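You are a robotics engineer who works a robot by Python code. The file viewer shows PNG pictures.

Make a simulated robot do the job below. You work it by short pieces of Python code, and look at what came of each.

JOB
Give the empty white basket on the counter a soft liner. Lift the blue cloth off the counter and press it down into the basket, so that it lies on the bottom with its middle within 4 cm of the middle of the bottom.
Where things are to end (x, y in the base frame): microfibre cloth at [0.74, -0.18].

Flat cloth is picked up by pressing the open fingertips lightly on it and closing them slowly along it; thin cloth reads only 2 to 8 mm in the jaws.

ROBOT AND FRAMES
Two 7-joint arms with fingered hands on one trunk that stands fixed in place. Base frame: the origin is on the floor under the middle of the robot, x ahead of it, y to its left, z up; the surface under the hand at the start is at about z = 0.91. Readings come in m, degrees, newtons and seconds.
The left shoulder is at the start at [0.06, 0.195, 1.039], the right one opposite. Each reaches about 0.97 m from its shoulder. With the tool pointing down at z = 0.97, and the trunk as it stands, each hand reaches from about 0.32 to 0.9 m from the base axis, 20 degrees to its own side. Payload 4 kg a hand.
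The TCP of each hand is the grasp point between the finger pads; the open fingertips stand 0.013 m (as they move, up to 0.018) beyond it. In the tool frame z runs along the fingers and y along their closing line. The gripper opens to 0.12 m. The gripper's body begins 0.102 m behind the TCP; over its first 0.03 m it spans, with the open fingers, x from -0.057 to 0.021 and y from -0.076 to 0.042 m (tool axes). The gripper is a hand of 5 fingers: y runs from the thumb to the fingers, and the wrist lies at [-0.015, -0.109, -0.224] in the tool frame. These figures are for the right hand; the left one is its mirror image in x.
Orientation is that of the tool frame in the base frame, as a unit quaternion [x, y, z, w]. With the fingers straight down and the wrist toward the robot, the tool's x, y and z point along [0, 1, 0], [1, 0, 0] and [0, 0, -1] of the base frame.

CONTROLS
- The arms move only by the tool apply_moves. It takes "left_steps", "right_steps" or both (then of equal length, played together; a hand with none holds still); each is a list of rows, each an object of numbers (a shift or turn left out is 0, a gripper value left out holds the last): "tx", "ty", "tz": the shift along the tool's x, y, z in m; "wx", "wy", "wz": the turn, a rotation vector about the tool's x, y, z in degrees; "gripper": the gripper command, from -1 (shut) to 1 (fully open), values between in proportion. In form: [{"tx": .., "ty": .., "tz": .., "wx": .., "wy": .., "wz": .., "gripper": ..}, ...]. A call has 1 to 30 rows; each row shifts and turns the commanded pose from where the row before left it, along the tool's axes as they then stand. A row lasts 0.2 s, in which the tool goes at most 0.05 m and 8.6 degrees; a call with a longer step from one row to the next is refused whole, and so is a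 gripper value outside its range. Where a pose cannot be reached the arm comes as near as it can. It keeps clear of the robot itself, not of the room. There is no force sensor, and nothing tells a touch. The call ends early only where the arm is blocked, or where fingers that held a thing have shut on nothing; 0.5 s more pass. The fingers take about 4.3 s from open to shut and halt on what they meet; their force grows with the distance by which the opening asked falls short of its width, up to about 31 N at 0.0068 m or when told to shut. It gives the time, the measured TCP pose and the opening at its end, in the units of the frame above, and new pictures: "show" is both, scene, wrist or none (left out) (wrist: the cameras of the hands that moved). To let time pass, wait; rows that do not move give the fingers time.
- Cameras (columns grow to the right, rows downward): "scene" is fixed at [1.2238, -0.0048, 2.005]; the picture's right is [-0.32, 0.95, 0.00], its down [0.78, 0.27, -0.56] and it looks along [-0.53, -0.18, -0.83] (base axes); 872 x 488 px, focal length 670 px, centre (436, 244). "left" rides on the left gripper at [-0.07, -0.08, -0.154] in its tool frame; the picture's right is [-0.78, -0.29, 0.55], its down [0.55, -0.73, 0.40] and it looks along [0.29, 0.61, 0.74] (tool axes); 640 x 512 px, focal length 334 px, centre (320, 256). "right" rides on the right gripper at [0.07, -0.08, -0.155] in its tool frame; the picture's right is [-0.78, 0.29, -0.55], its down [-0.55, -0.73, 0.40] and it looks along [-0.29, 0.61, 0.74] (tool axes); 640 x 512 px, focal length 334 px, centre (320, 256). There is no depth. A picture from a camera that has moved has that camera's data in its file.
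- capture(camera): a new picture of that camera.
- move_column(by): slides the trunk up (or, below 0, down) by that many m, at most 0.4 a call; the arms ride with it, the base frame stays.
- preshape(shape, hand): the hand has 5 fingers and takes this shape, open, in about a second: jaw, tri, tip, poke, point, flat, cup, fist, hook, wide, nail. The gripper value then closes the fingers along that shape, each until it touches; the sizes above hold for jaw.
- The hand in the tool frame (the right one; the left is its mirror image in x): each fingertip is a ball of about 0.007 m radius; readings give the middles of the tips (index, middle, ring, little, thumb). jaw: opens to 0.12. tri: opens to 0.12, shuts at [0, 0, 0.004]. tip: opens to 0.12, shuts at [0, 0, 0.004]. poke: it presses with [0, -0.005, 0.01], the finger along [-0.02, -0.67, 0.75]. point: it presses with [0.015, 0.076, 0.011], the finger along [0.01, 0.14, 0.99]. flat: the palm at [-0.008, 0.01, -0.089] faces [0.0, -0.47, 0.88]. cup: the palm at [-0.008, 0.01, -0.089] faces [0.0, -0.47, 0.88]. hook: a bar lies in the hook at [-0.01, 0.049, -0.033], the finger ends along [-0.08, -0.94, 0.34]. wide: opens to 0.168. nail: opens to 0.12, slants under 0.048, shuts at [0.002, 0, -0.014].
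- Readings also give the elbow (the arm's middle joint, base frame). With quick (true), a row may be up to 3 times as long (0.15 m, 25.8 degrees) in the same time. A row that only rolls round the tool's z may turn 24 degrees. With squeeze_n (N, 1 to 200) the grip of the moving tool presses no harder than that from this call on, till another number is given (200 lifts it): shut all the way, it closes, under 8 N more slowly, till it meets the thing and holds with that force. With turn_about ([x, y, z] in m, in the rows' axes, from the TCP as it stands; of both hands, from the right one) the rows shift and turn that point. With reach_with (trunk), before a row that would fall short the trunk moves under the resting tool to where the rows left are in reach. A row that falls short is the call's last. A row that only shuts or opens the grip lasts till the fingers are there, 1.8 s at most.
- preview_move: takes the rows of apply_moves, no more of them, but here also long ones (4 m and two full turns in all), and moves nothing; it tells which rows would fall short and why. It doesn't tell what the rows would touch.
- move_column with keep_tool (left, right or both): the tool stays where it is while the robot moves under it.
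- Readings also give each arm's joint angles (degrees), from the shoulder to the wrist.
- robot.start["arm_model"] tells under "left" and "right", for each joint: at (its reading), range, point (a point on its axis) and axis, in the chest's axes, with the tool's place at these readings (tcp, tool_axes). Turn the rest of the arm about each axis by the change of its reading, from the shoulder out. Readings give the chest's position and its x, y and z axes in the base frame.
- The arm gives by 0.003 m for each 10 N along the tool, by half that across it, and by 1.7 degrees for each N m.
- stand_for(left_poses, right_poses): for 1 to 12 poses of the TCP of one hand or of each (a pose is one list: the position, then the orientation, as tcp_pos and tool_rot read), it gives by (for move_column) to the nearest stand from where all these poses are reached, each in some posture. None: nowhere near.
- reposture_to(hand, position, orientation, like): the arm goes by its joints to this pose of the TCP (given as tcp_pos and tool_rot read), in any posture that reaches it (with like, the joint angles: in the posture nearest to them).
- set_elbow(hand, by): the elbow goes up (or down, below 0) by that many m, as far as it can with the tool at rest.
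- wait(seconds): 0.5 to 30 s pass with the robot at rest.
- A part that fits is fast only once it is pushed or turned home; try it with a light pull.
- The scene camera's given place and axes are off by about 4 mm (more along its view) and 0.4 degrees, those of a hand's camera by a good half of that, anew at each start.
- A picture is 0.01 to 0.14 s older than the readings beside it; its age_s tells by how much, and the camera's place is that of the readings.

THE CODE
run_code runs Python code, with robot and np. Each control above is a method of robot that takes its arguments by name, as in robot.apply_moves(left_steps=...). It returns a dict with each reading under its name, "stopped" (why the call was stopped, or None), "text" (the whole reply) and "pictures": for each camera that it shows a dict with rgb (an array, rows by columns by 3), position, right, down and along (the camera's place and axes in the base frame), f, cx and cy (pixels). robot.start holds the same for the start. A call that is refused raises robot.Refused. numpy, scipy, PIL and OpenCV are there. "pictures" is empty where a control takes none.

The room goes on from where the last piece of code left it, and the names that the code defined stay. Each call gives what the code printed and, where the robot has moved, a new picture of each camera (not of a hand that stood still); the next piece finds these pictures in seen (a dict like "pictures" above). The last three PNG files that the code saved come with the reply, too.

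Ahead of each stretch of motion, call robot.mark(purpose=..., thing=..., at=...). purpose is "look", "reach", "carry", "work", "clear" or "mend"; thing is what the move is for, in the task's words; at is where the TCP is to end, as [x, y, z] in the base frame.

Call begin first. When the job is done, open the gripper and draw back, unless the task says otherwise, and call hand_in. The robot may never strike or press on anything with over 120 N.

Request:
begin()

```text
The code runs in /workdir/runs/start0.
t: 0.0
left_tcp_pos: [0.6218, -0.0274, 1.1431]
left_tool_rot: [0.707, 0.707, 0.0, -0.001]
left_finger_gap: 0.1199
left_shape: jaw
left_fingertips: [[-0.0066, 0.0672, 0.0048], [0.0101, 0.0671, 0.0045], [0.0288, 0.0686, -0.0001], [0.0441, 0.0682, -0.0181], [0.0004, -0.0671, 0.0025]]
left_joint angles: [-36.8, 25.3, 2.7, 88.3, -47.4, 55.7, 56.4]
left_elbow: [0.2078, 0.1919, 1.3599]
right_tcp_pos: [0.4538, -0.4601, 1.1058]
right_tool_rot: [0.707, 0.707, 0.0, -0.001]
right_finger_gap: 0.1197
right_shape: jaw
right_fingertips: [[0.0054, 0.0674, 0.0054], [-0.0115, 0.0674, 0.005], [-0.0281, 0.0678, 0.0005], [-0.0437, 0.0692, -0.0184], [-0.0001, -0.0672, 0.0019]]
right_joint angles: [27.2, -11.5, 7.1, 105.5, -2.5, 44.7, -25.3]
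right_elbow: [0.0322, -0.2961, 1.3812]
trunk travel left (down, up): [-0.461, 0.129]
chest position: [0.0014, -0.0014, 1.0396]
chest axes: [[1.0, 0.0, -0.0013], [0.0, 1.0, 0.001], [0.0013, -0.001, 1.0]]
at 0 s; pictures: scene, right, left
```

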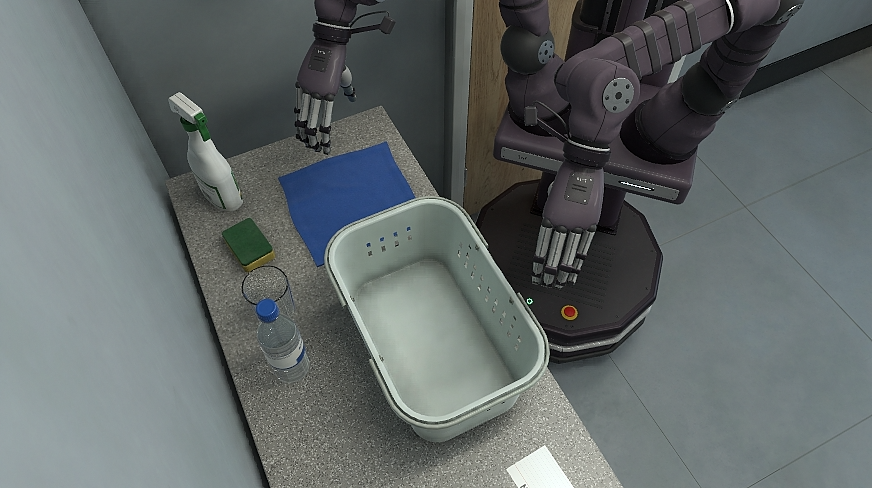

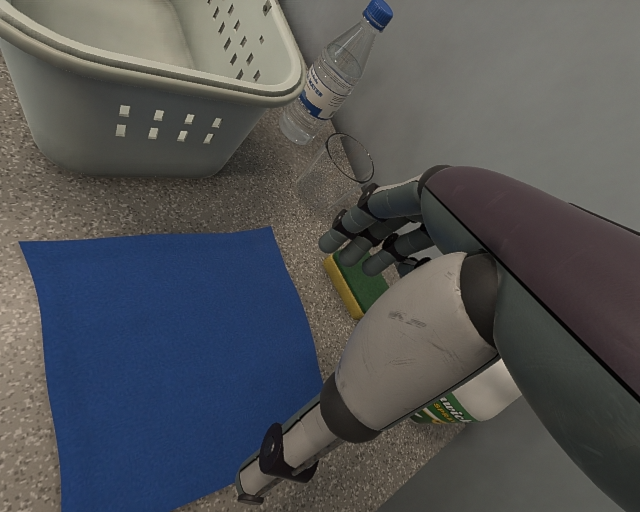

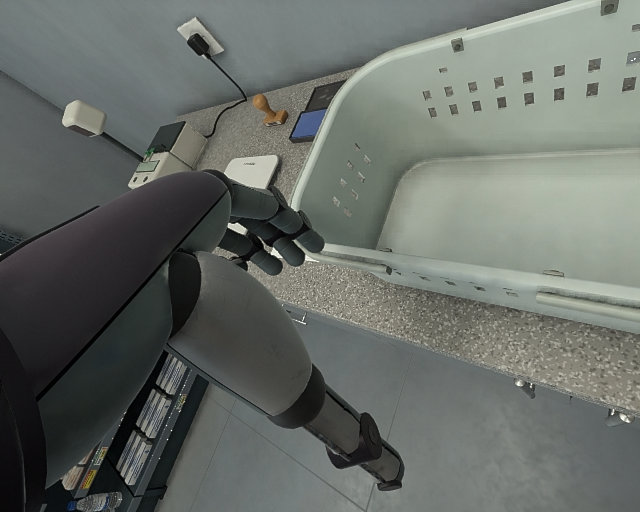

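```python
import numpy as np, cv2
from PIL import Image
from scipy.spatial.transform import Rotation as R
S=robot.start
print(S.keys())
P=S['pictures']
for k,c in P.items():
    print(k,{a:b for a,b in c.items() if a!='rgb'})
def ray(c,u,v):
    d=np.array(c['along'])+np.array(c['right'])*(u-c['cx'])/c['f']+np.array(c['down'])*(v-c['cy'])/c['f']
    return np.array(c['position']),d/np.linalg.norm(d)
def onz(c,u,v,z):
    o,d=ray(c,u,v); return o+d*(z-o[2])/d[2]
def proj(c,p):
    q=np.array(p)-np.array(c['position']); z=q@np.array(c['along'])
    return np.array([c['cx']+c['f']*(q@np.array(c['right']))/z, c['cy']+c['f']*(q@np.array(c['down']))/z])
def tri(*obs):
    A=np.zeros((3,3));b=np.zeros(3)
    rs=[]
    for c,u,v in obs:
        o,d=ray(c,u,v);M=np.eye(3)-np.outer(d,d);A+=M;b+=M@o;rs.append((o,M))
    p=np.linalg.solve(A,b)
    return p,[float(np.linalg.norm(M@(p-o))) for o,M in rs]
def crop(c,box,s,name):
    im=Image.fromarray(np.array(c['rgb']).astype(np.uint8)).crop(box)
    im.resize((im.width*s,im.height*s),Image.BICUBIC).save(name)
crop(P['scene'],(240,100,600,460),3,'a.png')
crop(P['right'],(0,0,640,512),2,'b.png')
crop(P['left'],(0,0,640,512),2,'c.png')
print(S['arm_model'])
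for uv in [(279,178),(387,143),(317,266),(415,197)]:
    print(uv,onz(P['scene'],*uv,0.91))
for uv in [(19,242),(271,227),(62,511),(180,508)]:
    print(uv,onz(P['right'],*uv,0.91))
```

```text
dict_keys(['stopped', 'text', 't', 'left_tcp_pos', 'left_tool_rot', 'left_finger_gap', 'left_shape', 'left_fingertips', 'left_joint angles', 'left_elbow', 'right_tcp_pos', 'right_tool_rot', 'right_finger_gap', 'right_shape', 'right_fingertips', 'right_joint angles', 'right_elbow', 'trunk travel left (down, up)', 'chest position', 'chest axes', 'pictures', 'arm_model'])
scene {'position': array([ 1.2238, -0.0048,  2.005 ]), 'right': array([-0.3239,  0.9461,  0.    ]), 'down': array([ 0.7835,  0.2683, -0.5606]), 'along': array([-0.5303, -0.1816, -0.8281]), 'f': 670.1, 'cx': 436.0, 'cy': 244.0, 'age_s': 0.11}
right {'position': array([ 0.3738, -0.3927,  1.2596]), 'right': array([ 0.2913, -0.7866,  0.5444]), 'down': array([-0.7363, -0.5477, -0.3974]), 'along': array([ 0.6108, -0.2851, -0.7387]), 'f': 333.8, 'cx': 320.0, 'cy': 256.0, 'age_s': 0.029}
left {'position': array([ 0.5421, -0.097 ,  1.2977]), 'right': array([-0.2914, -0.7846, -0.5473]), 'down': array([-0.7355,  0.5496, -0.3962]), 'along': array([ 0.6116,  0.2871, -0.7373]), 'f': 333.8, 'cx': 320.0, 'cy': 256.0, 'age_s': 0.036}
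{'left': {'at': [-36.83, 25.33, 2.75, 88.28, -47.41, 55.73, 56.43], 'range': [[-129.0, 129.0], [-84.0, 118.0], [-147.0, 147.0], [2.0, 147.0], [-164.0, 164.0], [-115.0, 115.0], [-172.0, 172.0]], 'point': [[0.0588, 0.1385, -0.1559], [0.0586, 0.1957, 0.0002], [0.0947, 0.2031, 0.0992], [0.2049, 0.1943, 0.3228], [0.2967, 0.1197, 0.3388], [0.5092, -0.01, 0.3298], [0.5514, -0.0101, 0.274]], 'axis': [[-0.0013, 0.3438, 0.939], [0.5999, 0.7516, -0.2744], [-0.3412, -0.0699, -0.9374], [0.6339, 0.7193, -0.2844], [-0.7041, 0.6888, 0.1727], [0.6647, 0.5536, 0.5018], [-0.6031, 0.001, 0.7977]], 'slides': [False, False, False, False, False, False, False], 'tcp': [0.6181, -0.0253, 0.1063], 'tool_axes': [[0.0, 1.0, -0.0013], [1.0, 0.0, 0.0016], [0.0016, -0.0013, -1.0]]}, 'right': {'at': [27.16, -11.48, 7.11, 105.45, -2.5, 44.67, -25.32], 'range': [[-129.0, 129.0], [-84.0, 118.0], [-147.0, 147.0], [2.0, 147.0], [-164.0, 164.0], [-115.0, 115.0], [-172.0, 172.0]], 'point': [[0.0588, -0.1368, -0.1556], [0.0586, -0.1936, 0.0006], [0.0398, -0.22, 0.1011], [0.0305, -0.296, 0.3386], [0.1392, -0.3429, 0.3531], [0.3422, -0.4739, 0.2923], [0.3844, -0.474, 0.2364]], 'axis': [[0.0013, 0.342, -0.9397], [0.456, 0.8361, 0.3049], [-0.1783, -0.2498, 0.9518], [0.3446, 0.8901, 0.2982], [0.9359, -0.3008, -0.1835], [0.3411, 0.9042, 0.2571], [0.6032, -0.0008, -0.7976]], 'slides': [False, False, False, False, False, False, False], 'tcp': [0.4512, -0.4592, 0.0688], 'tool_axes': [[0.0, 1.0, -0.001], [1.0, 0.0, 0.0017], [0.0017, -0.001, -1.0]]}}
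(279, 178) [ 0.4706715  -0.61357261  0.91      ]
(387, 143) [ 0.30388245 -0.43364003  0.91      ]
(317, 266) [ 0.64550754 -0.44564975  0.91      ]
(415, 197) [ 0.42543061 -0.32418444  0.91      ]
(19, 242) [ 0.48303903 -0.26381182  0.91      ]
(271, 227) [ 0.65559152 -0.44711731  0.91      ]
(62, 511) [ 0.3315456  -0.41552638  0.91      ]
(180, 508) [ 0.35524739 -0.49442333  0.91      ]
at 0 s; pictures: a.png, b.png, c.png
```

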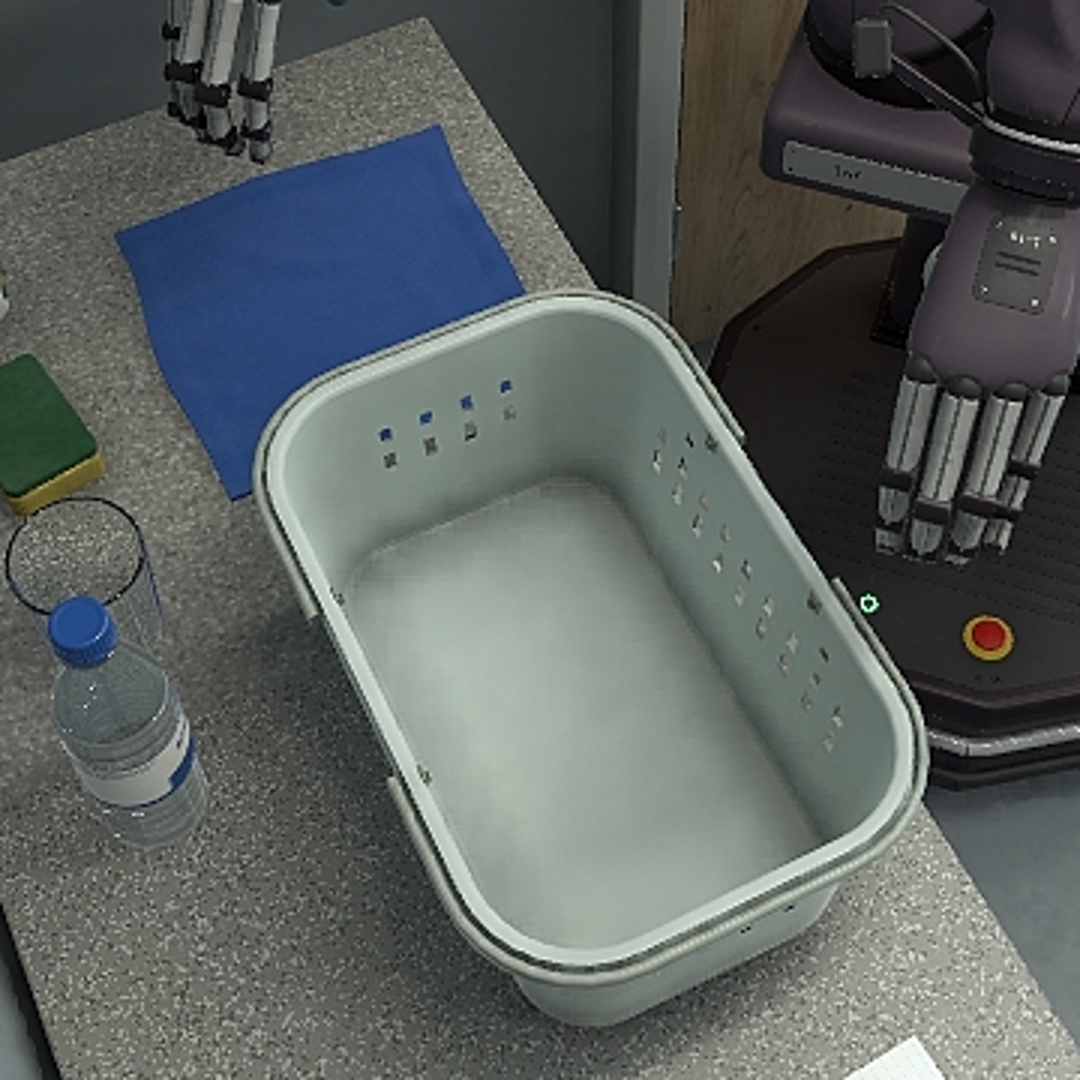

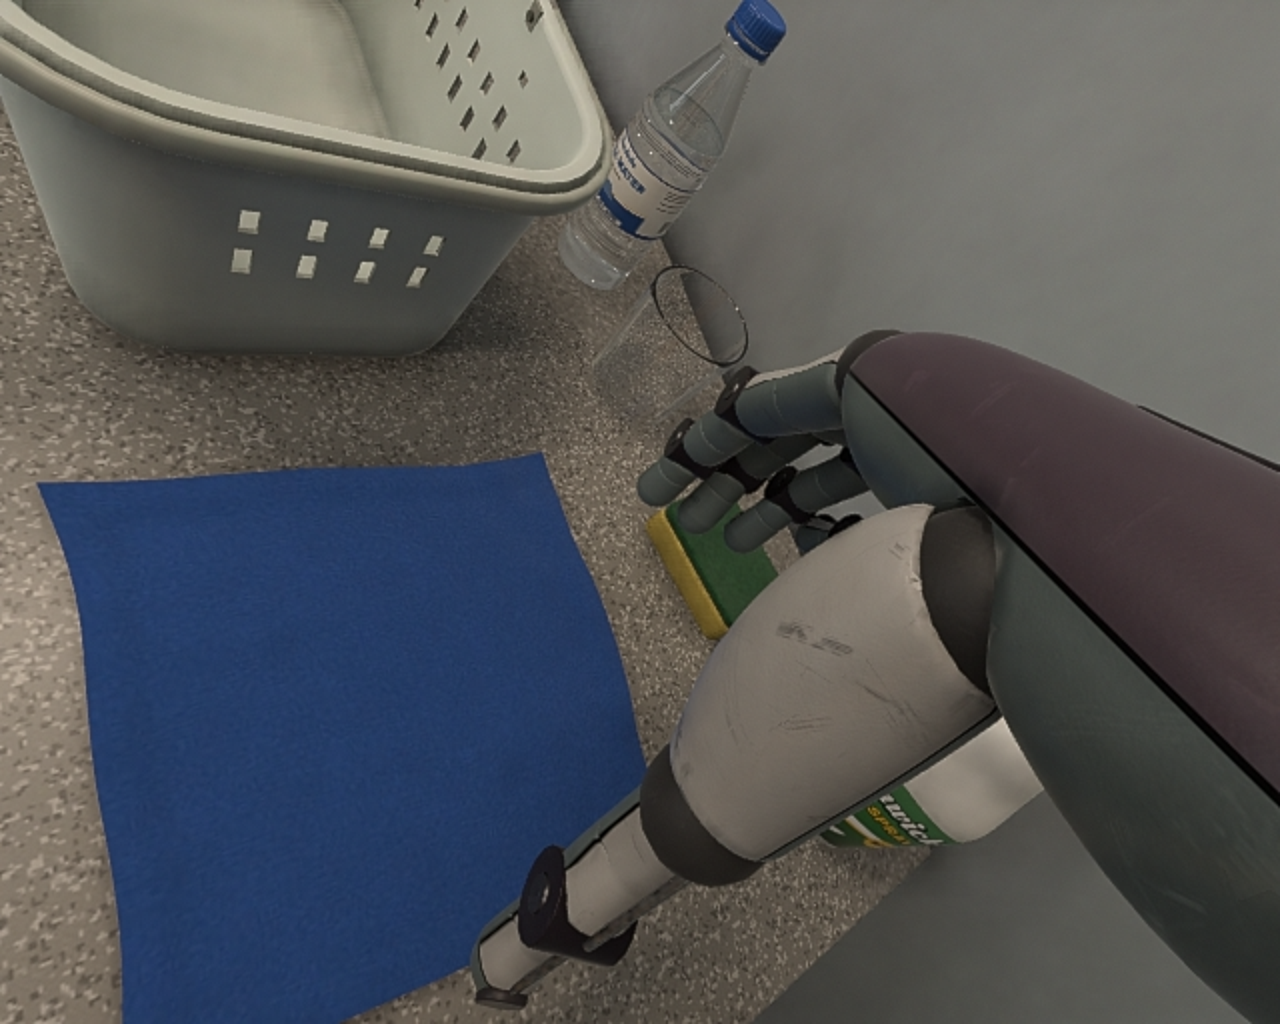

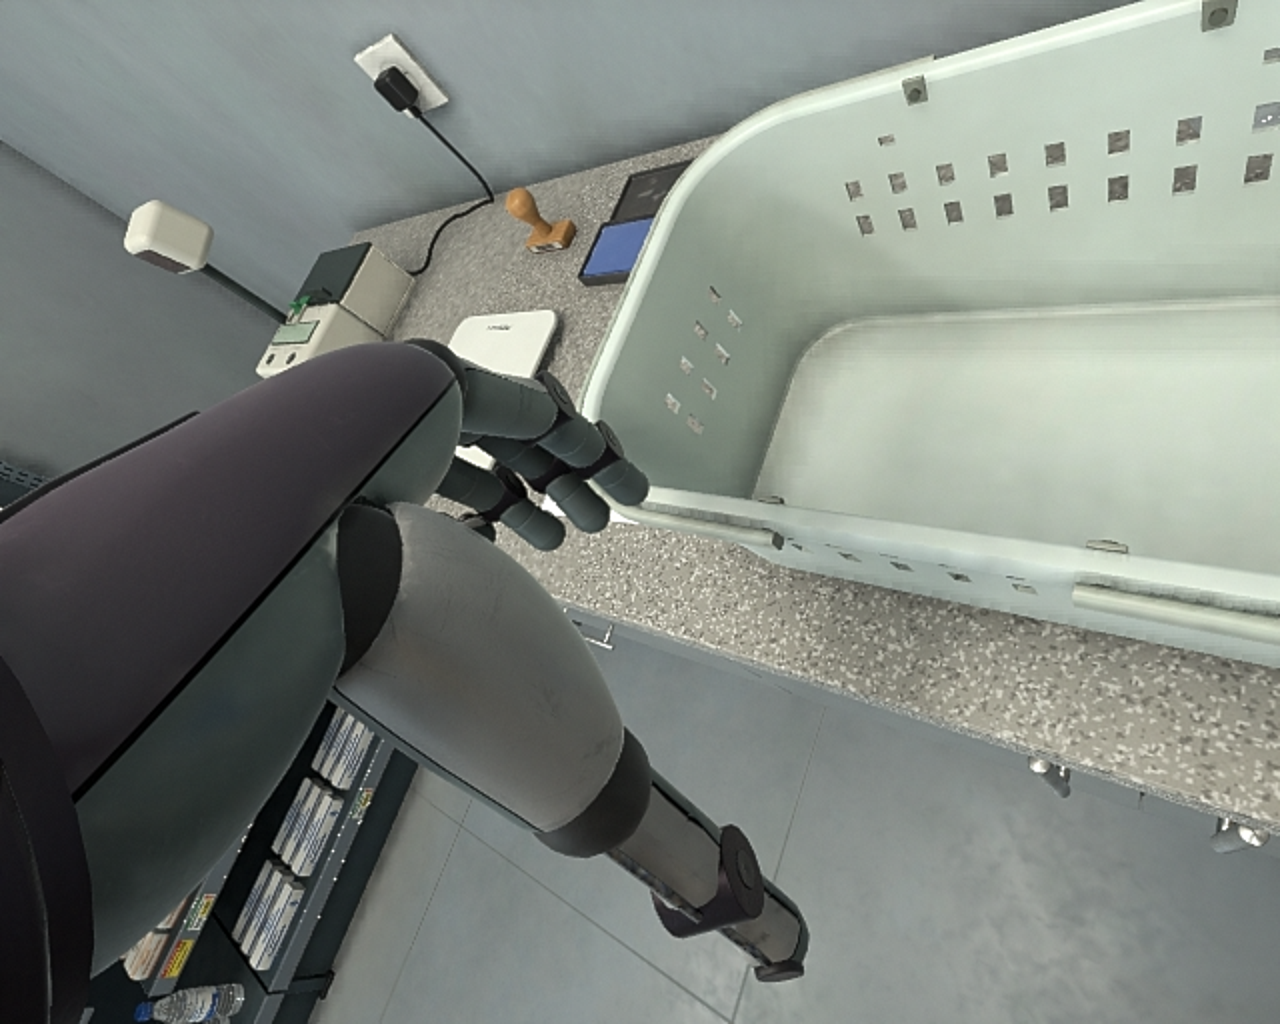

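```python
sc,rc,lc=P['scene'],P['right'],P['left']
def s3(u,v): return (sc,240+u/3-0.33,100+v/3-0.33)
def r2(u,v): return (rc,u/2-0.25,v/2-0.25)
def l2(u,v): return (lc,u/2-0.25,v/2-0.25)
print('cloth corner',tri(s3(232,499),r2(542,453)))
print('cap',tri(s3(80,622),r2(762,15)))
print('pivot far1',tri(s3(338,597),l2(1218,14),r2(533,15)))
print('pivot far2',tri(s3(425,773),l2(915,90)))
print('pivot near1',tri(s3(711,442),l2(1107,546)))
print('pivot near2',tri(s3(814,602),l2(768,500)))
print('handle end1',tri(s3(742,440),l2(1075,594)))
print('handle end2',tri(s3(837,582),l2(778,541)))
print('holes',tri(s3(506,386),r2(249,221)),tri(s3(386,434),r2(434,244)))
def ortho(c,z,x0=0.2,x1=1.1,y0=-0.75,y1=0.15,res=0.001):
    xs=np.arange(x1,x0,-res);ys=np.arange(y1,y0,-res)
    X,Y=np.meshgrid(xs,ys,indexing='ij')
    q=np.stack([X,Y,np.full_like(X,z)],-1)-np.array(c['position'])
    d=q@c['along']; d=np.where(d>0.01,d,1e-6)
    u=c['cx']+c['f']*(q@c['right'])/d; v=c['cy']+c['f']*(q@c['down'])/d
    im=cv2.remap(np.array(c['rgb']).astype(np.uint8),u.astype(np.float32),v.astype(np.float32),cv2.INTER_CUBIC)
    for x in np.arange(np.ceil(x0*10)/10,x1,0.1):
        r=int(round((x1-x)/res)); cv2.line(im,(0,r),(im.shape[1],r),(255,255,0),1); cv2.putText(im,'%.1f'%x,(2,r-2),0,0.45,(255,0,0),1)
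    for y in np.arange(np.ceil(y0*10)/10,y1,0.1):
        r=int(round((y1-y)/res)); cv2.line(im,(r,0),(r,im.shape[0]),(255,255,0),1); cv2.putText(im,'%.1f'%y,(r+2,12),0,0.45,(255,0,0),1)
    return im
Image.fromarray(ortho(sc,0.912)).save('a.png')
Image.fromarray(ortho(rc,0.912)).save('b.png')
Image.fromarray(ortho(lc,0.912)).save('c.png')
```

```text
cloth corner (array([ 0.6496294 , -0.44388486,  0.91773645]), [0.001285511636030917, 0.0012855116360308966])
cap (array([ 0.84944022, -0.40051611,  1.12483072]), [7.785524425782179e-05, 7.785524425797944e-05])
pivot far1 (array([ 0.76985173, -0.30136712,  1.06955549]), [0.0019058981038720427, 0.0033875677608404715, 0.0025671735943014477])
pivot far2 (array([ 0.84795376, -0.22018383,  1.07045033]), [0.0006984514387809813, 0.0006984514387810275])
pivot near1 (array([ 0.61373741, -0.14209325,  1.07768977]), [2.7591493568529724e-07, 2.759149358277168e-07])
pivot near2 (array([ 0.69290706, -0.06226253,  1.07659817]), [0.0011045515794532443, 0.0011045515794532363])
handle end1 (array([ 0.60631036, -0.12676931,  1.07690697]), [0.00047817466569563766, 0.00047817466569568395])
handle end2 (array([ 0.67600393, -0.05573582,  1.07383191]), [0.0028222878396086245, 0.0028222878396086436])
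holes (array([ 0.57839261, -0.2797396 ,  1.02140134]), [0.001203482314173982, 0.0012034823141740146]) (array([ 0.63369458, -0.33479268,  1.02138012]), [0.0011066646986001764, 0.0011066646986001892])
at 0 s; pictures: a.png, b.png, c.png
```

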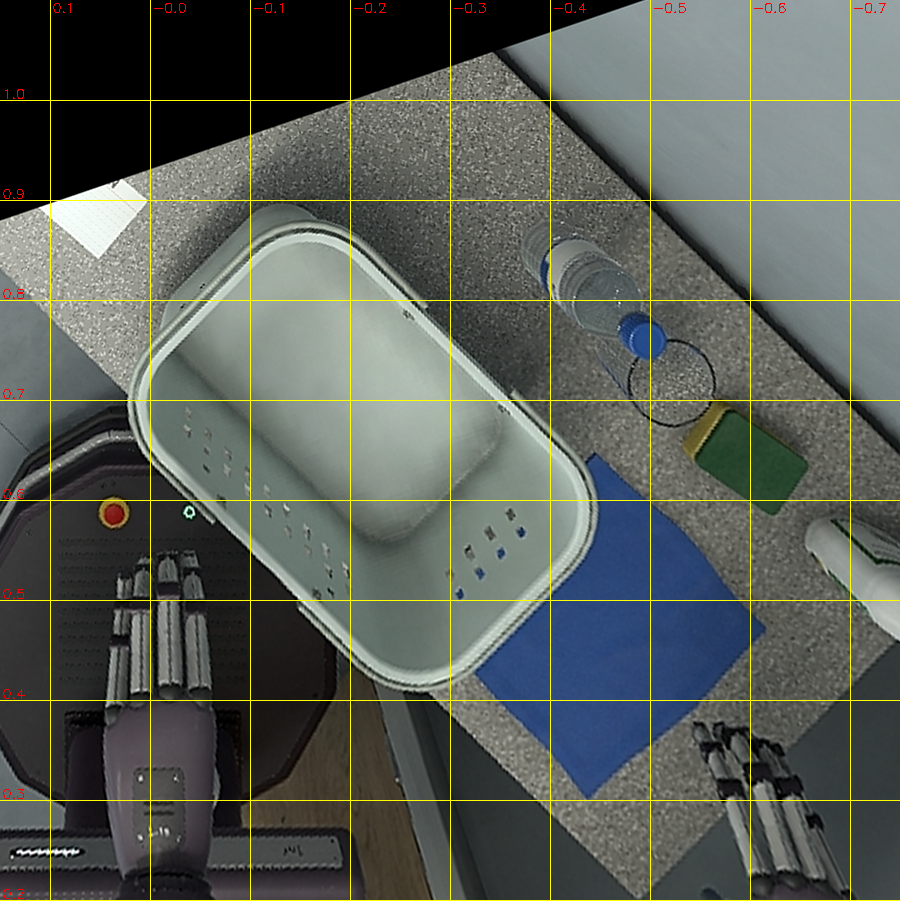

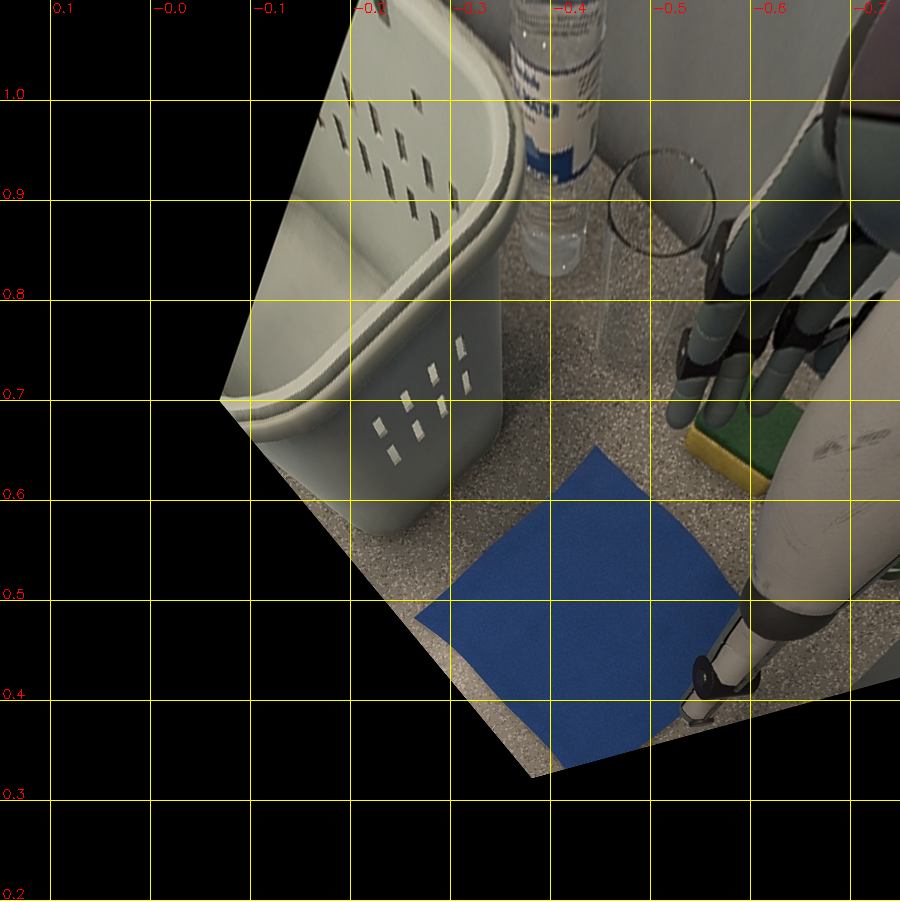

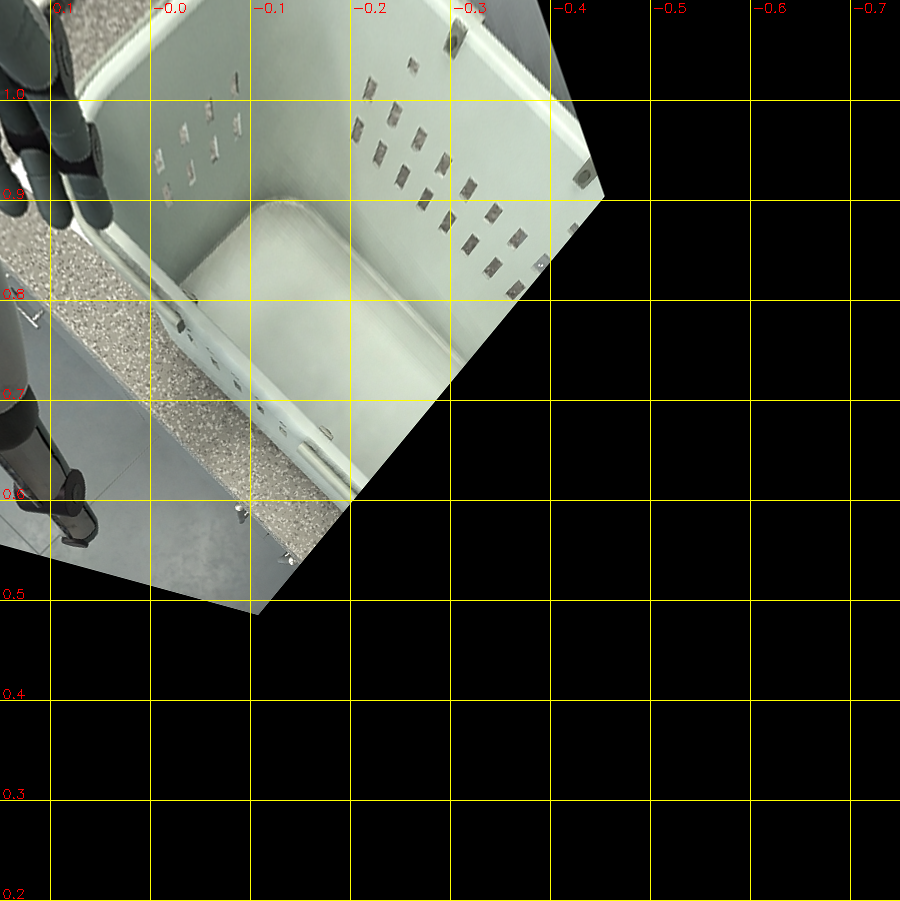

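```python
Image.fromarray(ortho(sc,1.085,0.45,1.0,-0.46,0.1,0.0006)).save('a.png')
Image.fromarray(np.maximum(ortho(rc,1.085,0.45,1.0,-0.46,0.1,0.0006),0)).save('b.png')
Image.fromarray(ortho(lc,1.085,0.45,1.0,-0.46,0.1,0.0006)).save('c.png')
R0=R.from_matrix(np.array([[0,1,0],[1,0,0],[0,0,-1]]).T)
def Ryaw(y,pitch=0): return R.from_euler('z',y,degrees=True)*R0*R.from_euler('x',pitch,degrees=True)
def pose(p,r): return list(map(float,p))+list(map(float,r.as_quat()))
for p,y in [([0.52,-0.40,0.925],43),([0.52,-0.40,1.31],43),([0.70,-0.21,1.31],45),([0.70,-0.21,1.1],45),([0.79,-0.125,0.93],45)]:
    print(p,robot.stand_for(right_poses=[pose(p,Ryaw(y))]))
```

```text
[0.52, -0.4, 0.925] {'stopped': None, 'text': 'by: 0.0', 'by': 0.0, 'pictures': {}}
[0.52, -0.4, 1.31] {'stopped': None, 'text': 'by: 0.1', 'by': 0.1, 'pictures': {}}
[0.7, -0.21, 1.31] {'stopped': None, 'text': 'by: None', 'by': None, 'pictures': {}}
[0.7, -0.21, 1.1] {'stopped': None, 'text': 'by: 0.1', 'by': 0.1, 'pictures': {}}
[0.79, -0.125, 0.93] {'stopped': None, 'text': 'by: 0.1', 'by': 0.1, 'pictures': {}}
at 0 s; pictures: scene, a.png, b.png, c.png
```

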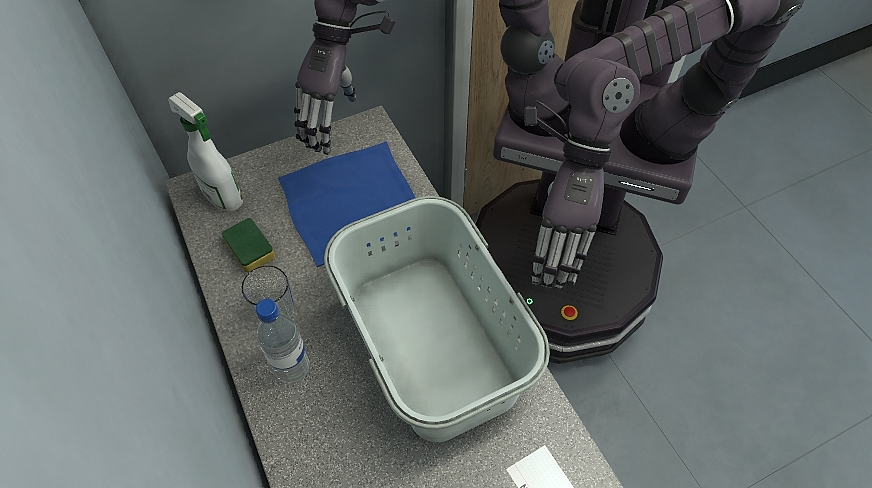

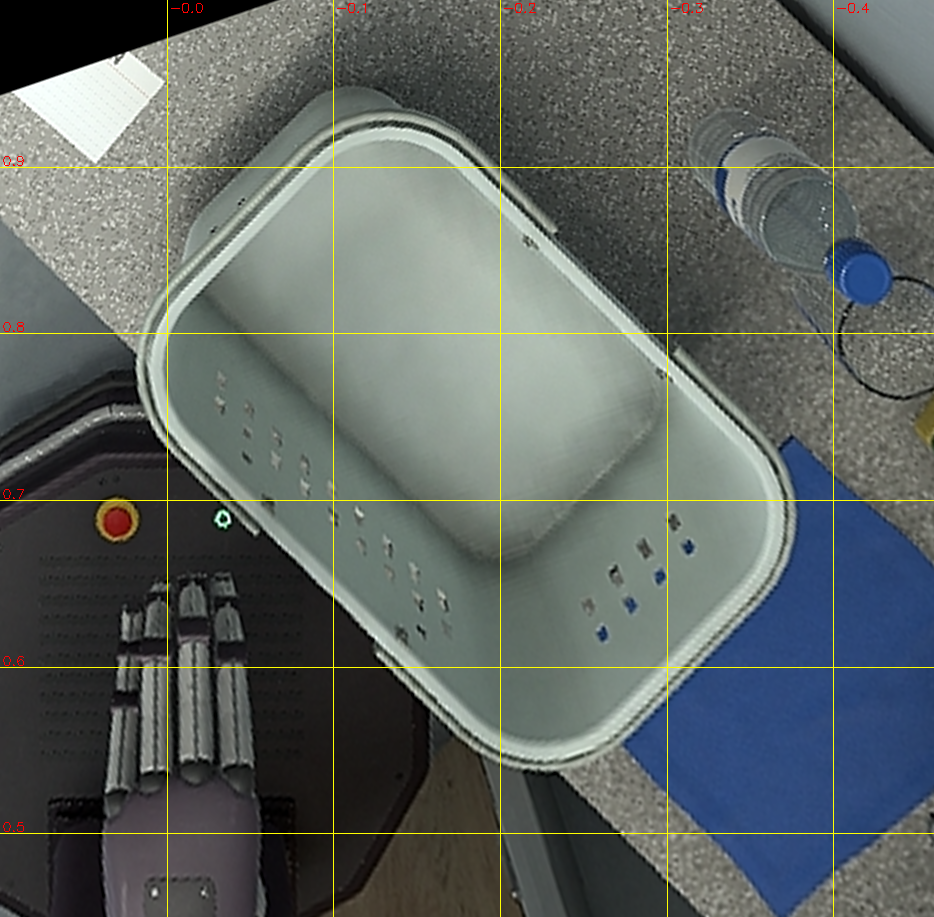

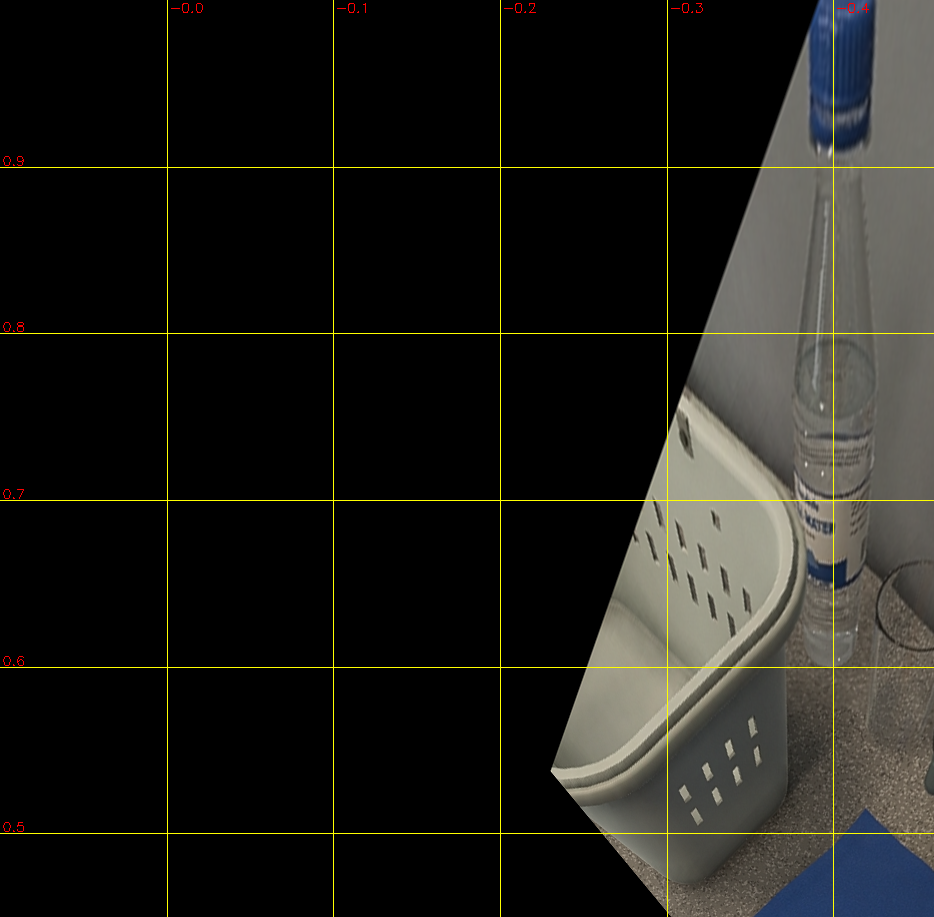

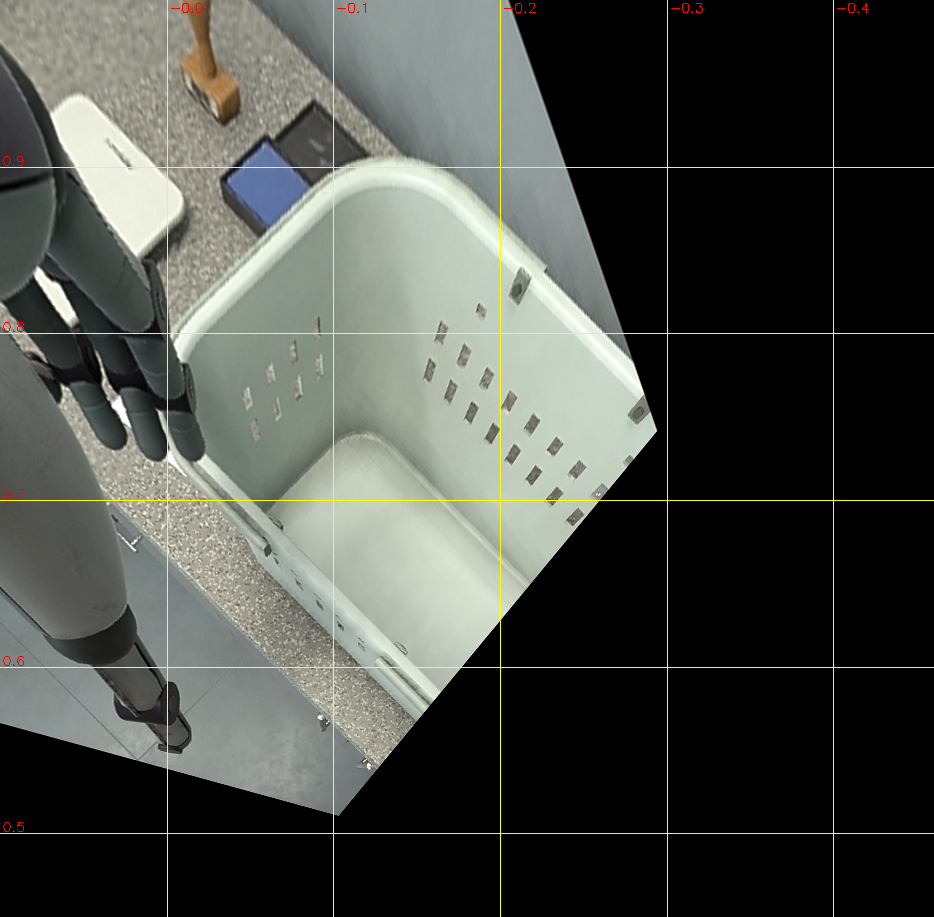

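```python
from scipy.optimize import least_squares
from scipy.spatial.transform import Slerp
AM=S['arm_model']
def fk(q,hand='right',chest=np.array([0.0014,-0.0014,1.0396])):
    m=AM[hand];Rm=np.eye(3);t=np.zeros(3);pts=[]
    for i in range(7):
        a=np.array(m['axis'][i]);a=a/np.linalg.norm(a);p=np.array(m['point'][i])
        pts.append(Rm@p+t+chest)
        Ri=R.from_rotvec(a*np.radians(q[i]-m['at'][i])).as_matrix()
        t=Rm@(p-Ri@p)+t;Rm=Rm@Ri
    return Rm@np.array(m['tcp'])+t+chest,R.from_matrix(Rm@np.array(m['tool_axes']).T),np.array(pts)
def ik(p,r,q0,hand='right',dz=0):
    rg=np.array(AM[hand]['range']);ch=np.array([0.0014,-0.0014,1.0396+dz])
    def f(q):
        a,b,_=fk(q,hand,ch)
        return np.r_[(a-p)*100,(b*r.inv()).as_rotvec()*30,(q-q0)*0.002]
    s=least_squares(f,np.clip(q0,rg[:,0]+1.1,rg[:,1]-1.1),bounds=(rg[:,0]+1,rg[:,1]-1))
    return s.x,np.linalg.norm(s.fun[:3])/100,np.degrees(np.linalg.norm(s.fun[3:6])/30)
np.set_printoptions(precision=4,suppress=True,linewidth=160)
q=np.array(AM['right']['at'])
for p,y,pi in [([0.52,-0.40,0.925],43,0),([0.52,-0.40,1.1],43,0),([0.52,-0.40,1.31],43,0),([0.70,-0.21,1.31],45,0),([0.70,-0.21,1.31],45,-25),([0.70,-0.21,1.1],45,0),([0.70,-0.21,1.1],45,-15),([0.735,-0.18,0.93],45,0),([0.79,-0.125,0.93],45,0)]:
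    q,e,er=ik(np.array(p),Ryaw(y,pi),q);print(p,y,pi,q.round(0),round(e,4),round(er,2),fk(q)[2][3],fk(q)[2][5])
print(Ryaw(45,-25).as_matrix())
def rows_from(p0,r0,poses):
    rows=[];p,r=np.array(p0,float),r0
    for e in poses:
        pn,rn=np.array(e[0],float),e[1]
        t=r.inv().apply(pn-p);w=np.degrees((r.inv()*rn).as_rotvec())
        d=dict(tx=float(t[0]),ty=float(t[1]),tz=float(t[2]),wx=float(w[0]),wy=float(w[1]),wz=float(w[2]))
        if len(e)>2 and e[2] is not None: d['gripper']=float(e[2])
        rows.append(d);p,r=pn,rn
    return rows
cp=np.array(S['right_tcp_pos']);cr=R.from_quat(S['right_tool_rot'])
for path in [
 [([0.52,-0.40,0.925],Ryaw(43)),([0.50,-0.42,1.1],Ryaw(43,-10)),([0.53,-0.39,1.3],Ryaw(43,-25)),([0.68,-0.235,1.3],Ryaw(45,-25)),([0.68,-0.235,1.1],Ryaw(45,-10)),([0.735,-0.18,1.0],Ryaw(45,0)),([0.735,-0.18,0.93],Ryaw(45,0)),([0.79,-0.125,0.93],Ryaw(45,0))],
]:
    print(robot.preview_move(right_steps=rows_from(cp,cr,path))['text'])
```

```text
[0.52, -0.4, 0.925] 43 0 [ 39.  14.  18. 101.  16.  45. -79.] 0.0 0.0 [ 0.1613 -0.3721  1.3298] [ 0.4508 -0.485   1.1487]
[0.52, -0.4, 1.1] 43 0 [ 35.   5.  21.  86.  12.  66. -65.] 0.0 0.0 [ 0.1227 -0.3401  1.3573] [ 0.4508 -0.485   1.3237]
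[0.52, -0.4, 1.31] 43 0 [ 22.  15.  27.  40.  -2. 100. -46.] 0.0 0.0 [ 0.1829 -0.3372  1.3405] [ 0.4507 -0.485   1.5337]
[0.7, -0.21, 1.31] 45 0 [  1.  50. 102.  22. -89. 102. -24.] 0.0259 3.81 [ 0.3239 -0.2437  1.2715] [ 0.5987 -0.2939  1.5115]
[0.7, -0.21, 1.31] 45 -25 [ 28.  59. 124.  58. -84.  85. -11.] 0.0 0.0 [ 0.3303 -0.3673  1.191 ] [ 0.5741 -0.357   1.4668]
[0.7, -0.21, 1.1] 45 0 [ 35.  69. 110.  75. -86.  90.  -6.] 0.0 0.0 [ 0.3454 -0.3912  1.1147] [ 0.6337 -0.2974  1.3237]
[0.7, -0.21, 1.1] 45 -15 [ 45.  76. 117.  88. -89.  79.  -4.] 0.0 0.0 [ 0.3225 -0.4321  1.0603] [ 0.5954 -0.3357  1.2879]
[0.735, -0.18, 0.93] 45 0 [ 40.  84. 101.  83. -97.  78.  -5.] 0.0 0.0 [ 0.3522 -0.3936  1.0142] [ 0.6687 -0.2674  1.1537]
[0.79, -0.125, 0.93] 45 0 [ 26.  85.  98.  65. -99.  76. -10.] 0.0 0.0 [ 0.3916 -0.3198  1.0367] [ 0.7237 -0.2124  1.1537]
[[-0.7071  0.6409  0.2988]
 [ 0.7071  0.6409  0.2988]
 [ 0.      0.4226 -0.9063]]
every row is in reach
right fingertips at the last pose, as now bent (base frame): [[0.833, -0.074, 0.926], [0.845, -0.086, 0.926], [0.857, -0.097, 0.931], [0.869, -0.107, 0.949], [0.742, -0.173, 0.929]]
at 0 s; pictures: scene
```

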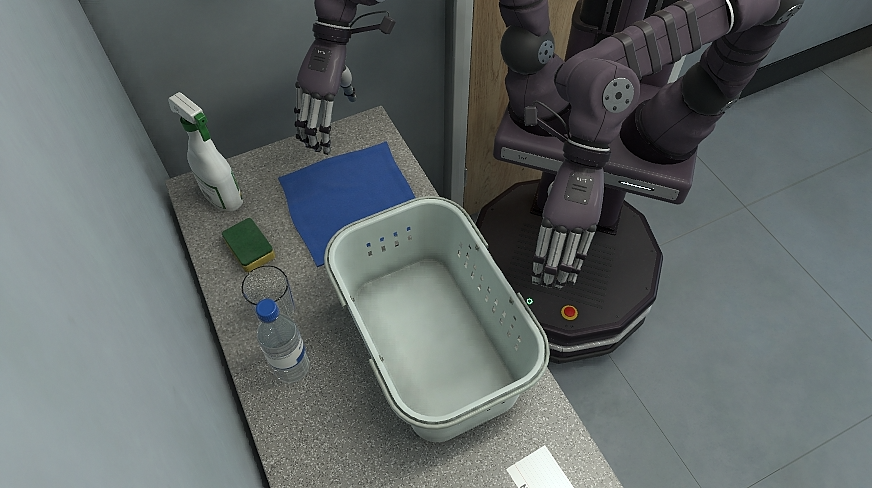

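```python
from scipy.interpolate import PchipInterpolator
C=np.array([0.736,-0.180]);ang=np.radians(45.5);U=np.array([np.cos(ang),np.sin(ang)]);V=np.array([-U[1],U[0]])
def B(u,v,z): return np.r_[C+u*U+v*V,z]
def toB(p): p=np.array(p);return np.array([(p[:2]-C)@U,(p[:2]-C)@V,p[2]])
corn=np.array([[0.474,-0.612],[0.308,-0.432],[0.481,-0.265],[0.651,-0.445]])
print([toB(np.r_[c,0.91]) for c in corn], toB(np.r_[corn.mean(0),0.91]))
def spline(keys,step=0.03,rstep=5.0,ease=True,n=None):
    # keys: x,y,z,yaw,pitch
    K=np.array(keys,float)
    d=np.maximum(np.linalg.norm(np.diff(K[:,:3],axis=0),axis=1)/step,np.linalg.norm(np.diff(K[:,3:5],axis=0),axis=1)/rstep)
    s=np.r_[0,np.cumsum(d)];f=PchipInterpolator(s,K)
    if n is None: n=int(np.ceil(s[-1]))+(2 if ease else 0)
    w=np.ones(n)
    if ease and n>=4: w[0]=w[-1]=0.35;w[1]=w[-2]=0.75
    t=np.cumsum(w)/w.sum()*s[-1]
    return f(t)
keys=[np.r_[cp,0,0],np.r_[B(-0.31,0,0.96),43,0],np.r_[B(-0.31,0,0.925),43,0],np.r_[B(-0.33,0,1.1),43,-8],np.r_[B(-0.28,0,1.27),44,-22],np.r_[B(-0.17,0,1.30),45,-25],np.r_[B(-0.07,0,1.25),45,-22],np.r_[B(-0.07,0,1.1),45,-8],np.r_[B(0,0,0.99),45,0],np.r_[B(0.02,0,0.93),45,0],np.r_[B(0.06,0,0.93),45,0]]
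q=np.array(AM['right']['at'])
for k in spline(keys,0.04):
    q,e,er=ik(k[:3],Ryaw(k[3],k[4]),q);print(toB(k[:3]).round(3),k[3:].round(0),q.round(0),round(e,4),fk(q)[2][3].round(2))
```

```text
[array([-0.4918, -0.1159,  0.91  ]), array([-0.4797,  0.1286,  0.91  ]), array([-0.2394,  0.1223,  0.91  ]), array([-0.2486, -0.1251,  0.91  ])] [-0.3649  0.0025  0.91  ]
[-0.391  0.005  1.105] [3. 0.] [ 26. -10.   6. 104.  -1.  46. -29.] 0.0 [ 0.04 -0.3   1.38]
[-0.378  0.004  1.103] [10.  0.] [ 25.  -8.   5. 102.   3.  48. -37.] 0.0 [ 0.05 -0.31  1.38]
[-0.362  0.003  1.095] [18.  0.] [ 24.  -5.   5.  99.   7.  51. -45.] 0.0 [ 0.07 -0.32  1.37]
[-0.348  0.002  1.083] [24.  0.] [ 23.  -2.   4.  97.  10.  53. -53.] 0.0 [ 0.08 -0.32  1.37]
[-0.336  0.001  1.067] [30.  0.] [ 23.   1.   4.  96.  13.  54. -60.] 0.0 [ 0.1  -0.33  1.37]
[-0.326  0.001  1.048] [35.  0.] [ 24.   3.   5.  95.  15.  55. -65.] 0.0 [ 0.11 -0.33  1.36]
[-0.319  0.     1.026] [39.  0.] [ 24.   6.   5.  96.  16.  55. -70.] 0.0 [ 0.13 -0.34  1.36]
[-0.313  0.     1.003] [41.  0.] [ 25.   8.   5.  96.  17.  53. -74.] 0.0 [ 0.14 -0.34  1.35]
[-0.311  0.     0.977] [43.  0.] [ 26.  10.   5.  97.  18.  52. -77.] 0.0 [ 0.15 -0.35  1.35]
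[-0.31   0.     0.946] [43.  0.] [ 27.  12.   5.  99.  20.  48. -81.] 0.0 [ 0.16 -0.36  1.34]
[-0.311  0.     0.928] [43. -0.] [ 28.  14.   5. 100.  21.  47. -83.] 0.0 [ 0.17 -0.36  1.34]
[-0.315 -0.     0.955] [43. -1.] [ 28.  11.   5.  99.  21.  50. -82.] 0.0 [ 0.16 -0.35  1.34]
[-0.321  0.     1.001] [43. -3.] [ 28.   8.   5.  96.  22.  55. -81.] 0.0 [ 0.14 -0.35  1.35]
[-0.327 -0.     1.052] [43. -5.] [ 28.   5.   5.  92.  24.  62. -79.] 0.0 [ 0.12 -0.34  1.36]
[-0.33  -0.     1.098] [43. -8.] [ 28.   3.   5.  87.  25.  67. -77.] 0.0 [ 0.11 -0.34  1.36]
[-0.327 -0.     1.14 ] [ 43. -11.] [ 28.   2.   6.  82.  27.  71. -75.] 0.0 [ 0.11 -0.33  1.36]
[-0.319  0.     1.184] [ 43. -14.] [ 28.   2.   6.  76.  29.  75. -72.] 0.0 [ 0.11 -0.33  1.36]
[-0.306  0.     1.226] [ 44. -18.] [ 27.   3.   7.  70.  31.  78. -69.] 0.0 [ 0.11 -0.33  1.36]
[-0.29  -0.     1.258] [ 44. -21.] [ 26.   4.   8.  66.  33.  79. -66.] 0.0 [ 0.12 -0.33  1.36]
[-0.27  -0.     1.277] [ 44. -23.] [ 25.   5.  10.  62.  33.  79. -64.] 0.0 [ 0.12 -0.34  1.36]
[-0.233 -0.     1.29 ] [ 45. -24.] [ 21.   8.  11.  59.  31.  77. -60.] 0.0 [ 0.14 -0.33  1.36]
[-0.189 -0.     1.299] [ 45. -25.] [ 17.  11.  13.  56.  27.  74. -56.] 0.0 [ 0.16 -0.33  1.35]
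[-0.148 -0.     1.297] [ 45. -25.] [ 13.  14.  14.  54.  23.  71. -53.] 0.0 [ 0.18 -0.33  1.35]
[-0.103  0.     1.281] [ 45. -24.] [  8.  18.  14.  53.  19.  67. -50.] 0.0 [ 0.21 -0.32  1.34]
[-0.072 -0.     1.258] [ 45. -23.] [  6.  21.  14.  54.  17.  64. -49.] 0.0 [ 0.22 -0.31  1.33]
[-0.07 -0.    1.23] [ 45. -20.] [  6.  21.  13.  58.  16.  62. -50.] 0.0 [ 0.22 -0.31  1.33]
[-0.07  -0.     1.191] [ 45. -17.] [  5.  22.  12.  62.  15.  59. -51.] 0.0 [ 0.22 -0.31  1.33]
[-0.07  -0.     1.147] [ 45. -12.] [  5.  23.  10.  66.  12.  57. -51.] 0.0 [ 0.23 -0.31  1.33]
[-0.07  -0.     1.105] [45. -8.] [  4.  25.   9.  70.  10.  55. -51.] 0.0 [ 0.24 -0.31  1.32]
[-0.061 -0.     1.071] [45. -5.] [  2.  27.   8.  71.   8.  53. -50.] 0.0 [ 0.25 -0.3   1.32]
[-0.036  0.     1.039] [45. -2.] [ -0.  32.   6.  68.   4.  52. -47.] 0.0 [ 0.28 -0.29  1.3 ]
[-0.009 -0.     1.006] [45. -0.] [ -2.  38.   5.  65.   2.  51. -45.] 0.0 [ 0.31 -0.27  1.28]
[0.006 0.    0.966] [45.  0.] [ -2.  42.   5.  66.   2.  47. -46.] 0.0 [ 0.32 -0.27  1.27]
[0.018 0.    0.93 ] [45.  0.] [ -1.  45.   5.  66.   2.  44. -47.] 0.0 [ 0.34 -0.26  1.25]
[0.043 0.    0.93 ] [45.  0.] [ -3.  49.   5.  60.   1.  45. -44.] 0.0 [ 0.35 -0.25  1.24]
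[0.06 0.   0.93] [45.  0.] [ -4.  52.   6.  56.   0.  47. -43.] 0.0 [ 0.36 -0.24  1.23]
at 0 s; pictures: none, as the robot has not moved
```

```python
state={'p':cp.copy(),'r':Ryaw(0),'k':np.r_[cp,0,0]}
def g_of(gap): return gap/0.06-1
def show(r):
    print('t',r['t'],'stopped',r['stopped'],'tcp',r['right_tcp_pos'],'B',toB(r['right_tcp_pos']),'cmd',toB(state['p']),'gap',r['right_finger_gap'])
    print(' rot err',np.degrees((state['r'].inv()*R.from_quat(r['right_tool_rot'])).as_rotvec()),'tips',r['right_fingertips'])
    print(' q',r['right_joint angles'],'elbow',r['right_elbow'],'chest',r['chest position'])
def run(K,grip=None,preview=False,**kw):
    poses=[(k[:3],Ryaw(k[3],k[4]),None if grip is None else grip[i]) for i,k in enumerate(K)]
    rows=rows_from(state['p'],state['r'],poses)
    if preview:
        print(len(rows),robot.preview_move(right_steps=rows)['text']);return
    r=robot.apply_moves(right_steps=rows,**kw)
    state.update(p=np.array(K[-1][:3]),r=poses[-1][1],k=np.array(K[-1]));show(r);return r
goal=B(-0.313,0.004,0.955)
K=spline([state['k'],np.r_[B(-0.335,0.004,1.04),32,0],np.r_[goal,44,0]],step=0.025,rstep=7)
print(len(K))
robot.mark(purpose='reach',thing='blue cloth',at=list(map(float,B(-0.313,0.004,0.927))))
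r1=run(K,np.linspace(1,g_of(0.08),len(K)+1)[1:],show='both')
```

```text
11
t 3.8 stopped None tcp [0.5132, -0.4021, 0.9564] B [-0.3146  0.0032  0.9564] cmd [-0.313  0.004  0.955] gap 0.0801
 rot err [ 0.0896  0.211  -0.2048] tips [[0.0051, 0.047, 0.0048], [-0.0106, 0.0468, 0.005], [-0.0275, 0.0476, 0.0], [-0.0425, 0.0509, -0.0152], [0.0008, -0.0479, 0.0043]]
 q [24.3, 10.9, 1.8, 98.7, 20.4, 50.8, -81.5] elbow [0.155, -0.3503, 1.3437] chest [0.0017, -0.0015, 1.0396]
at 4 s; pictures: scene, right
```

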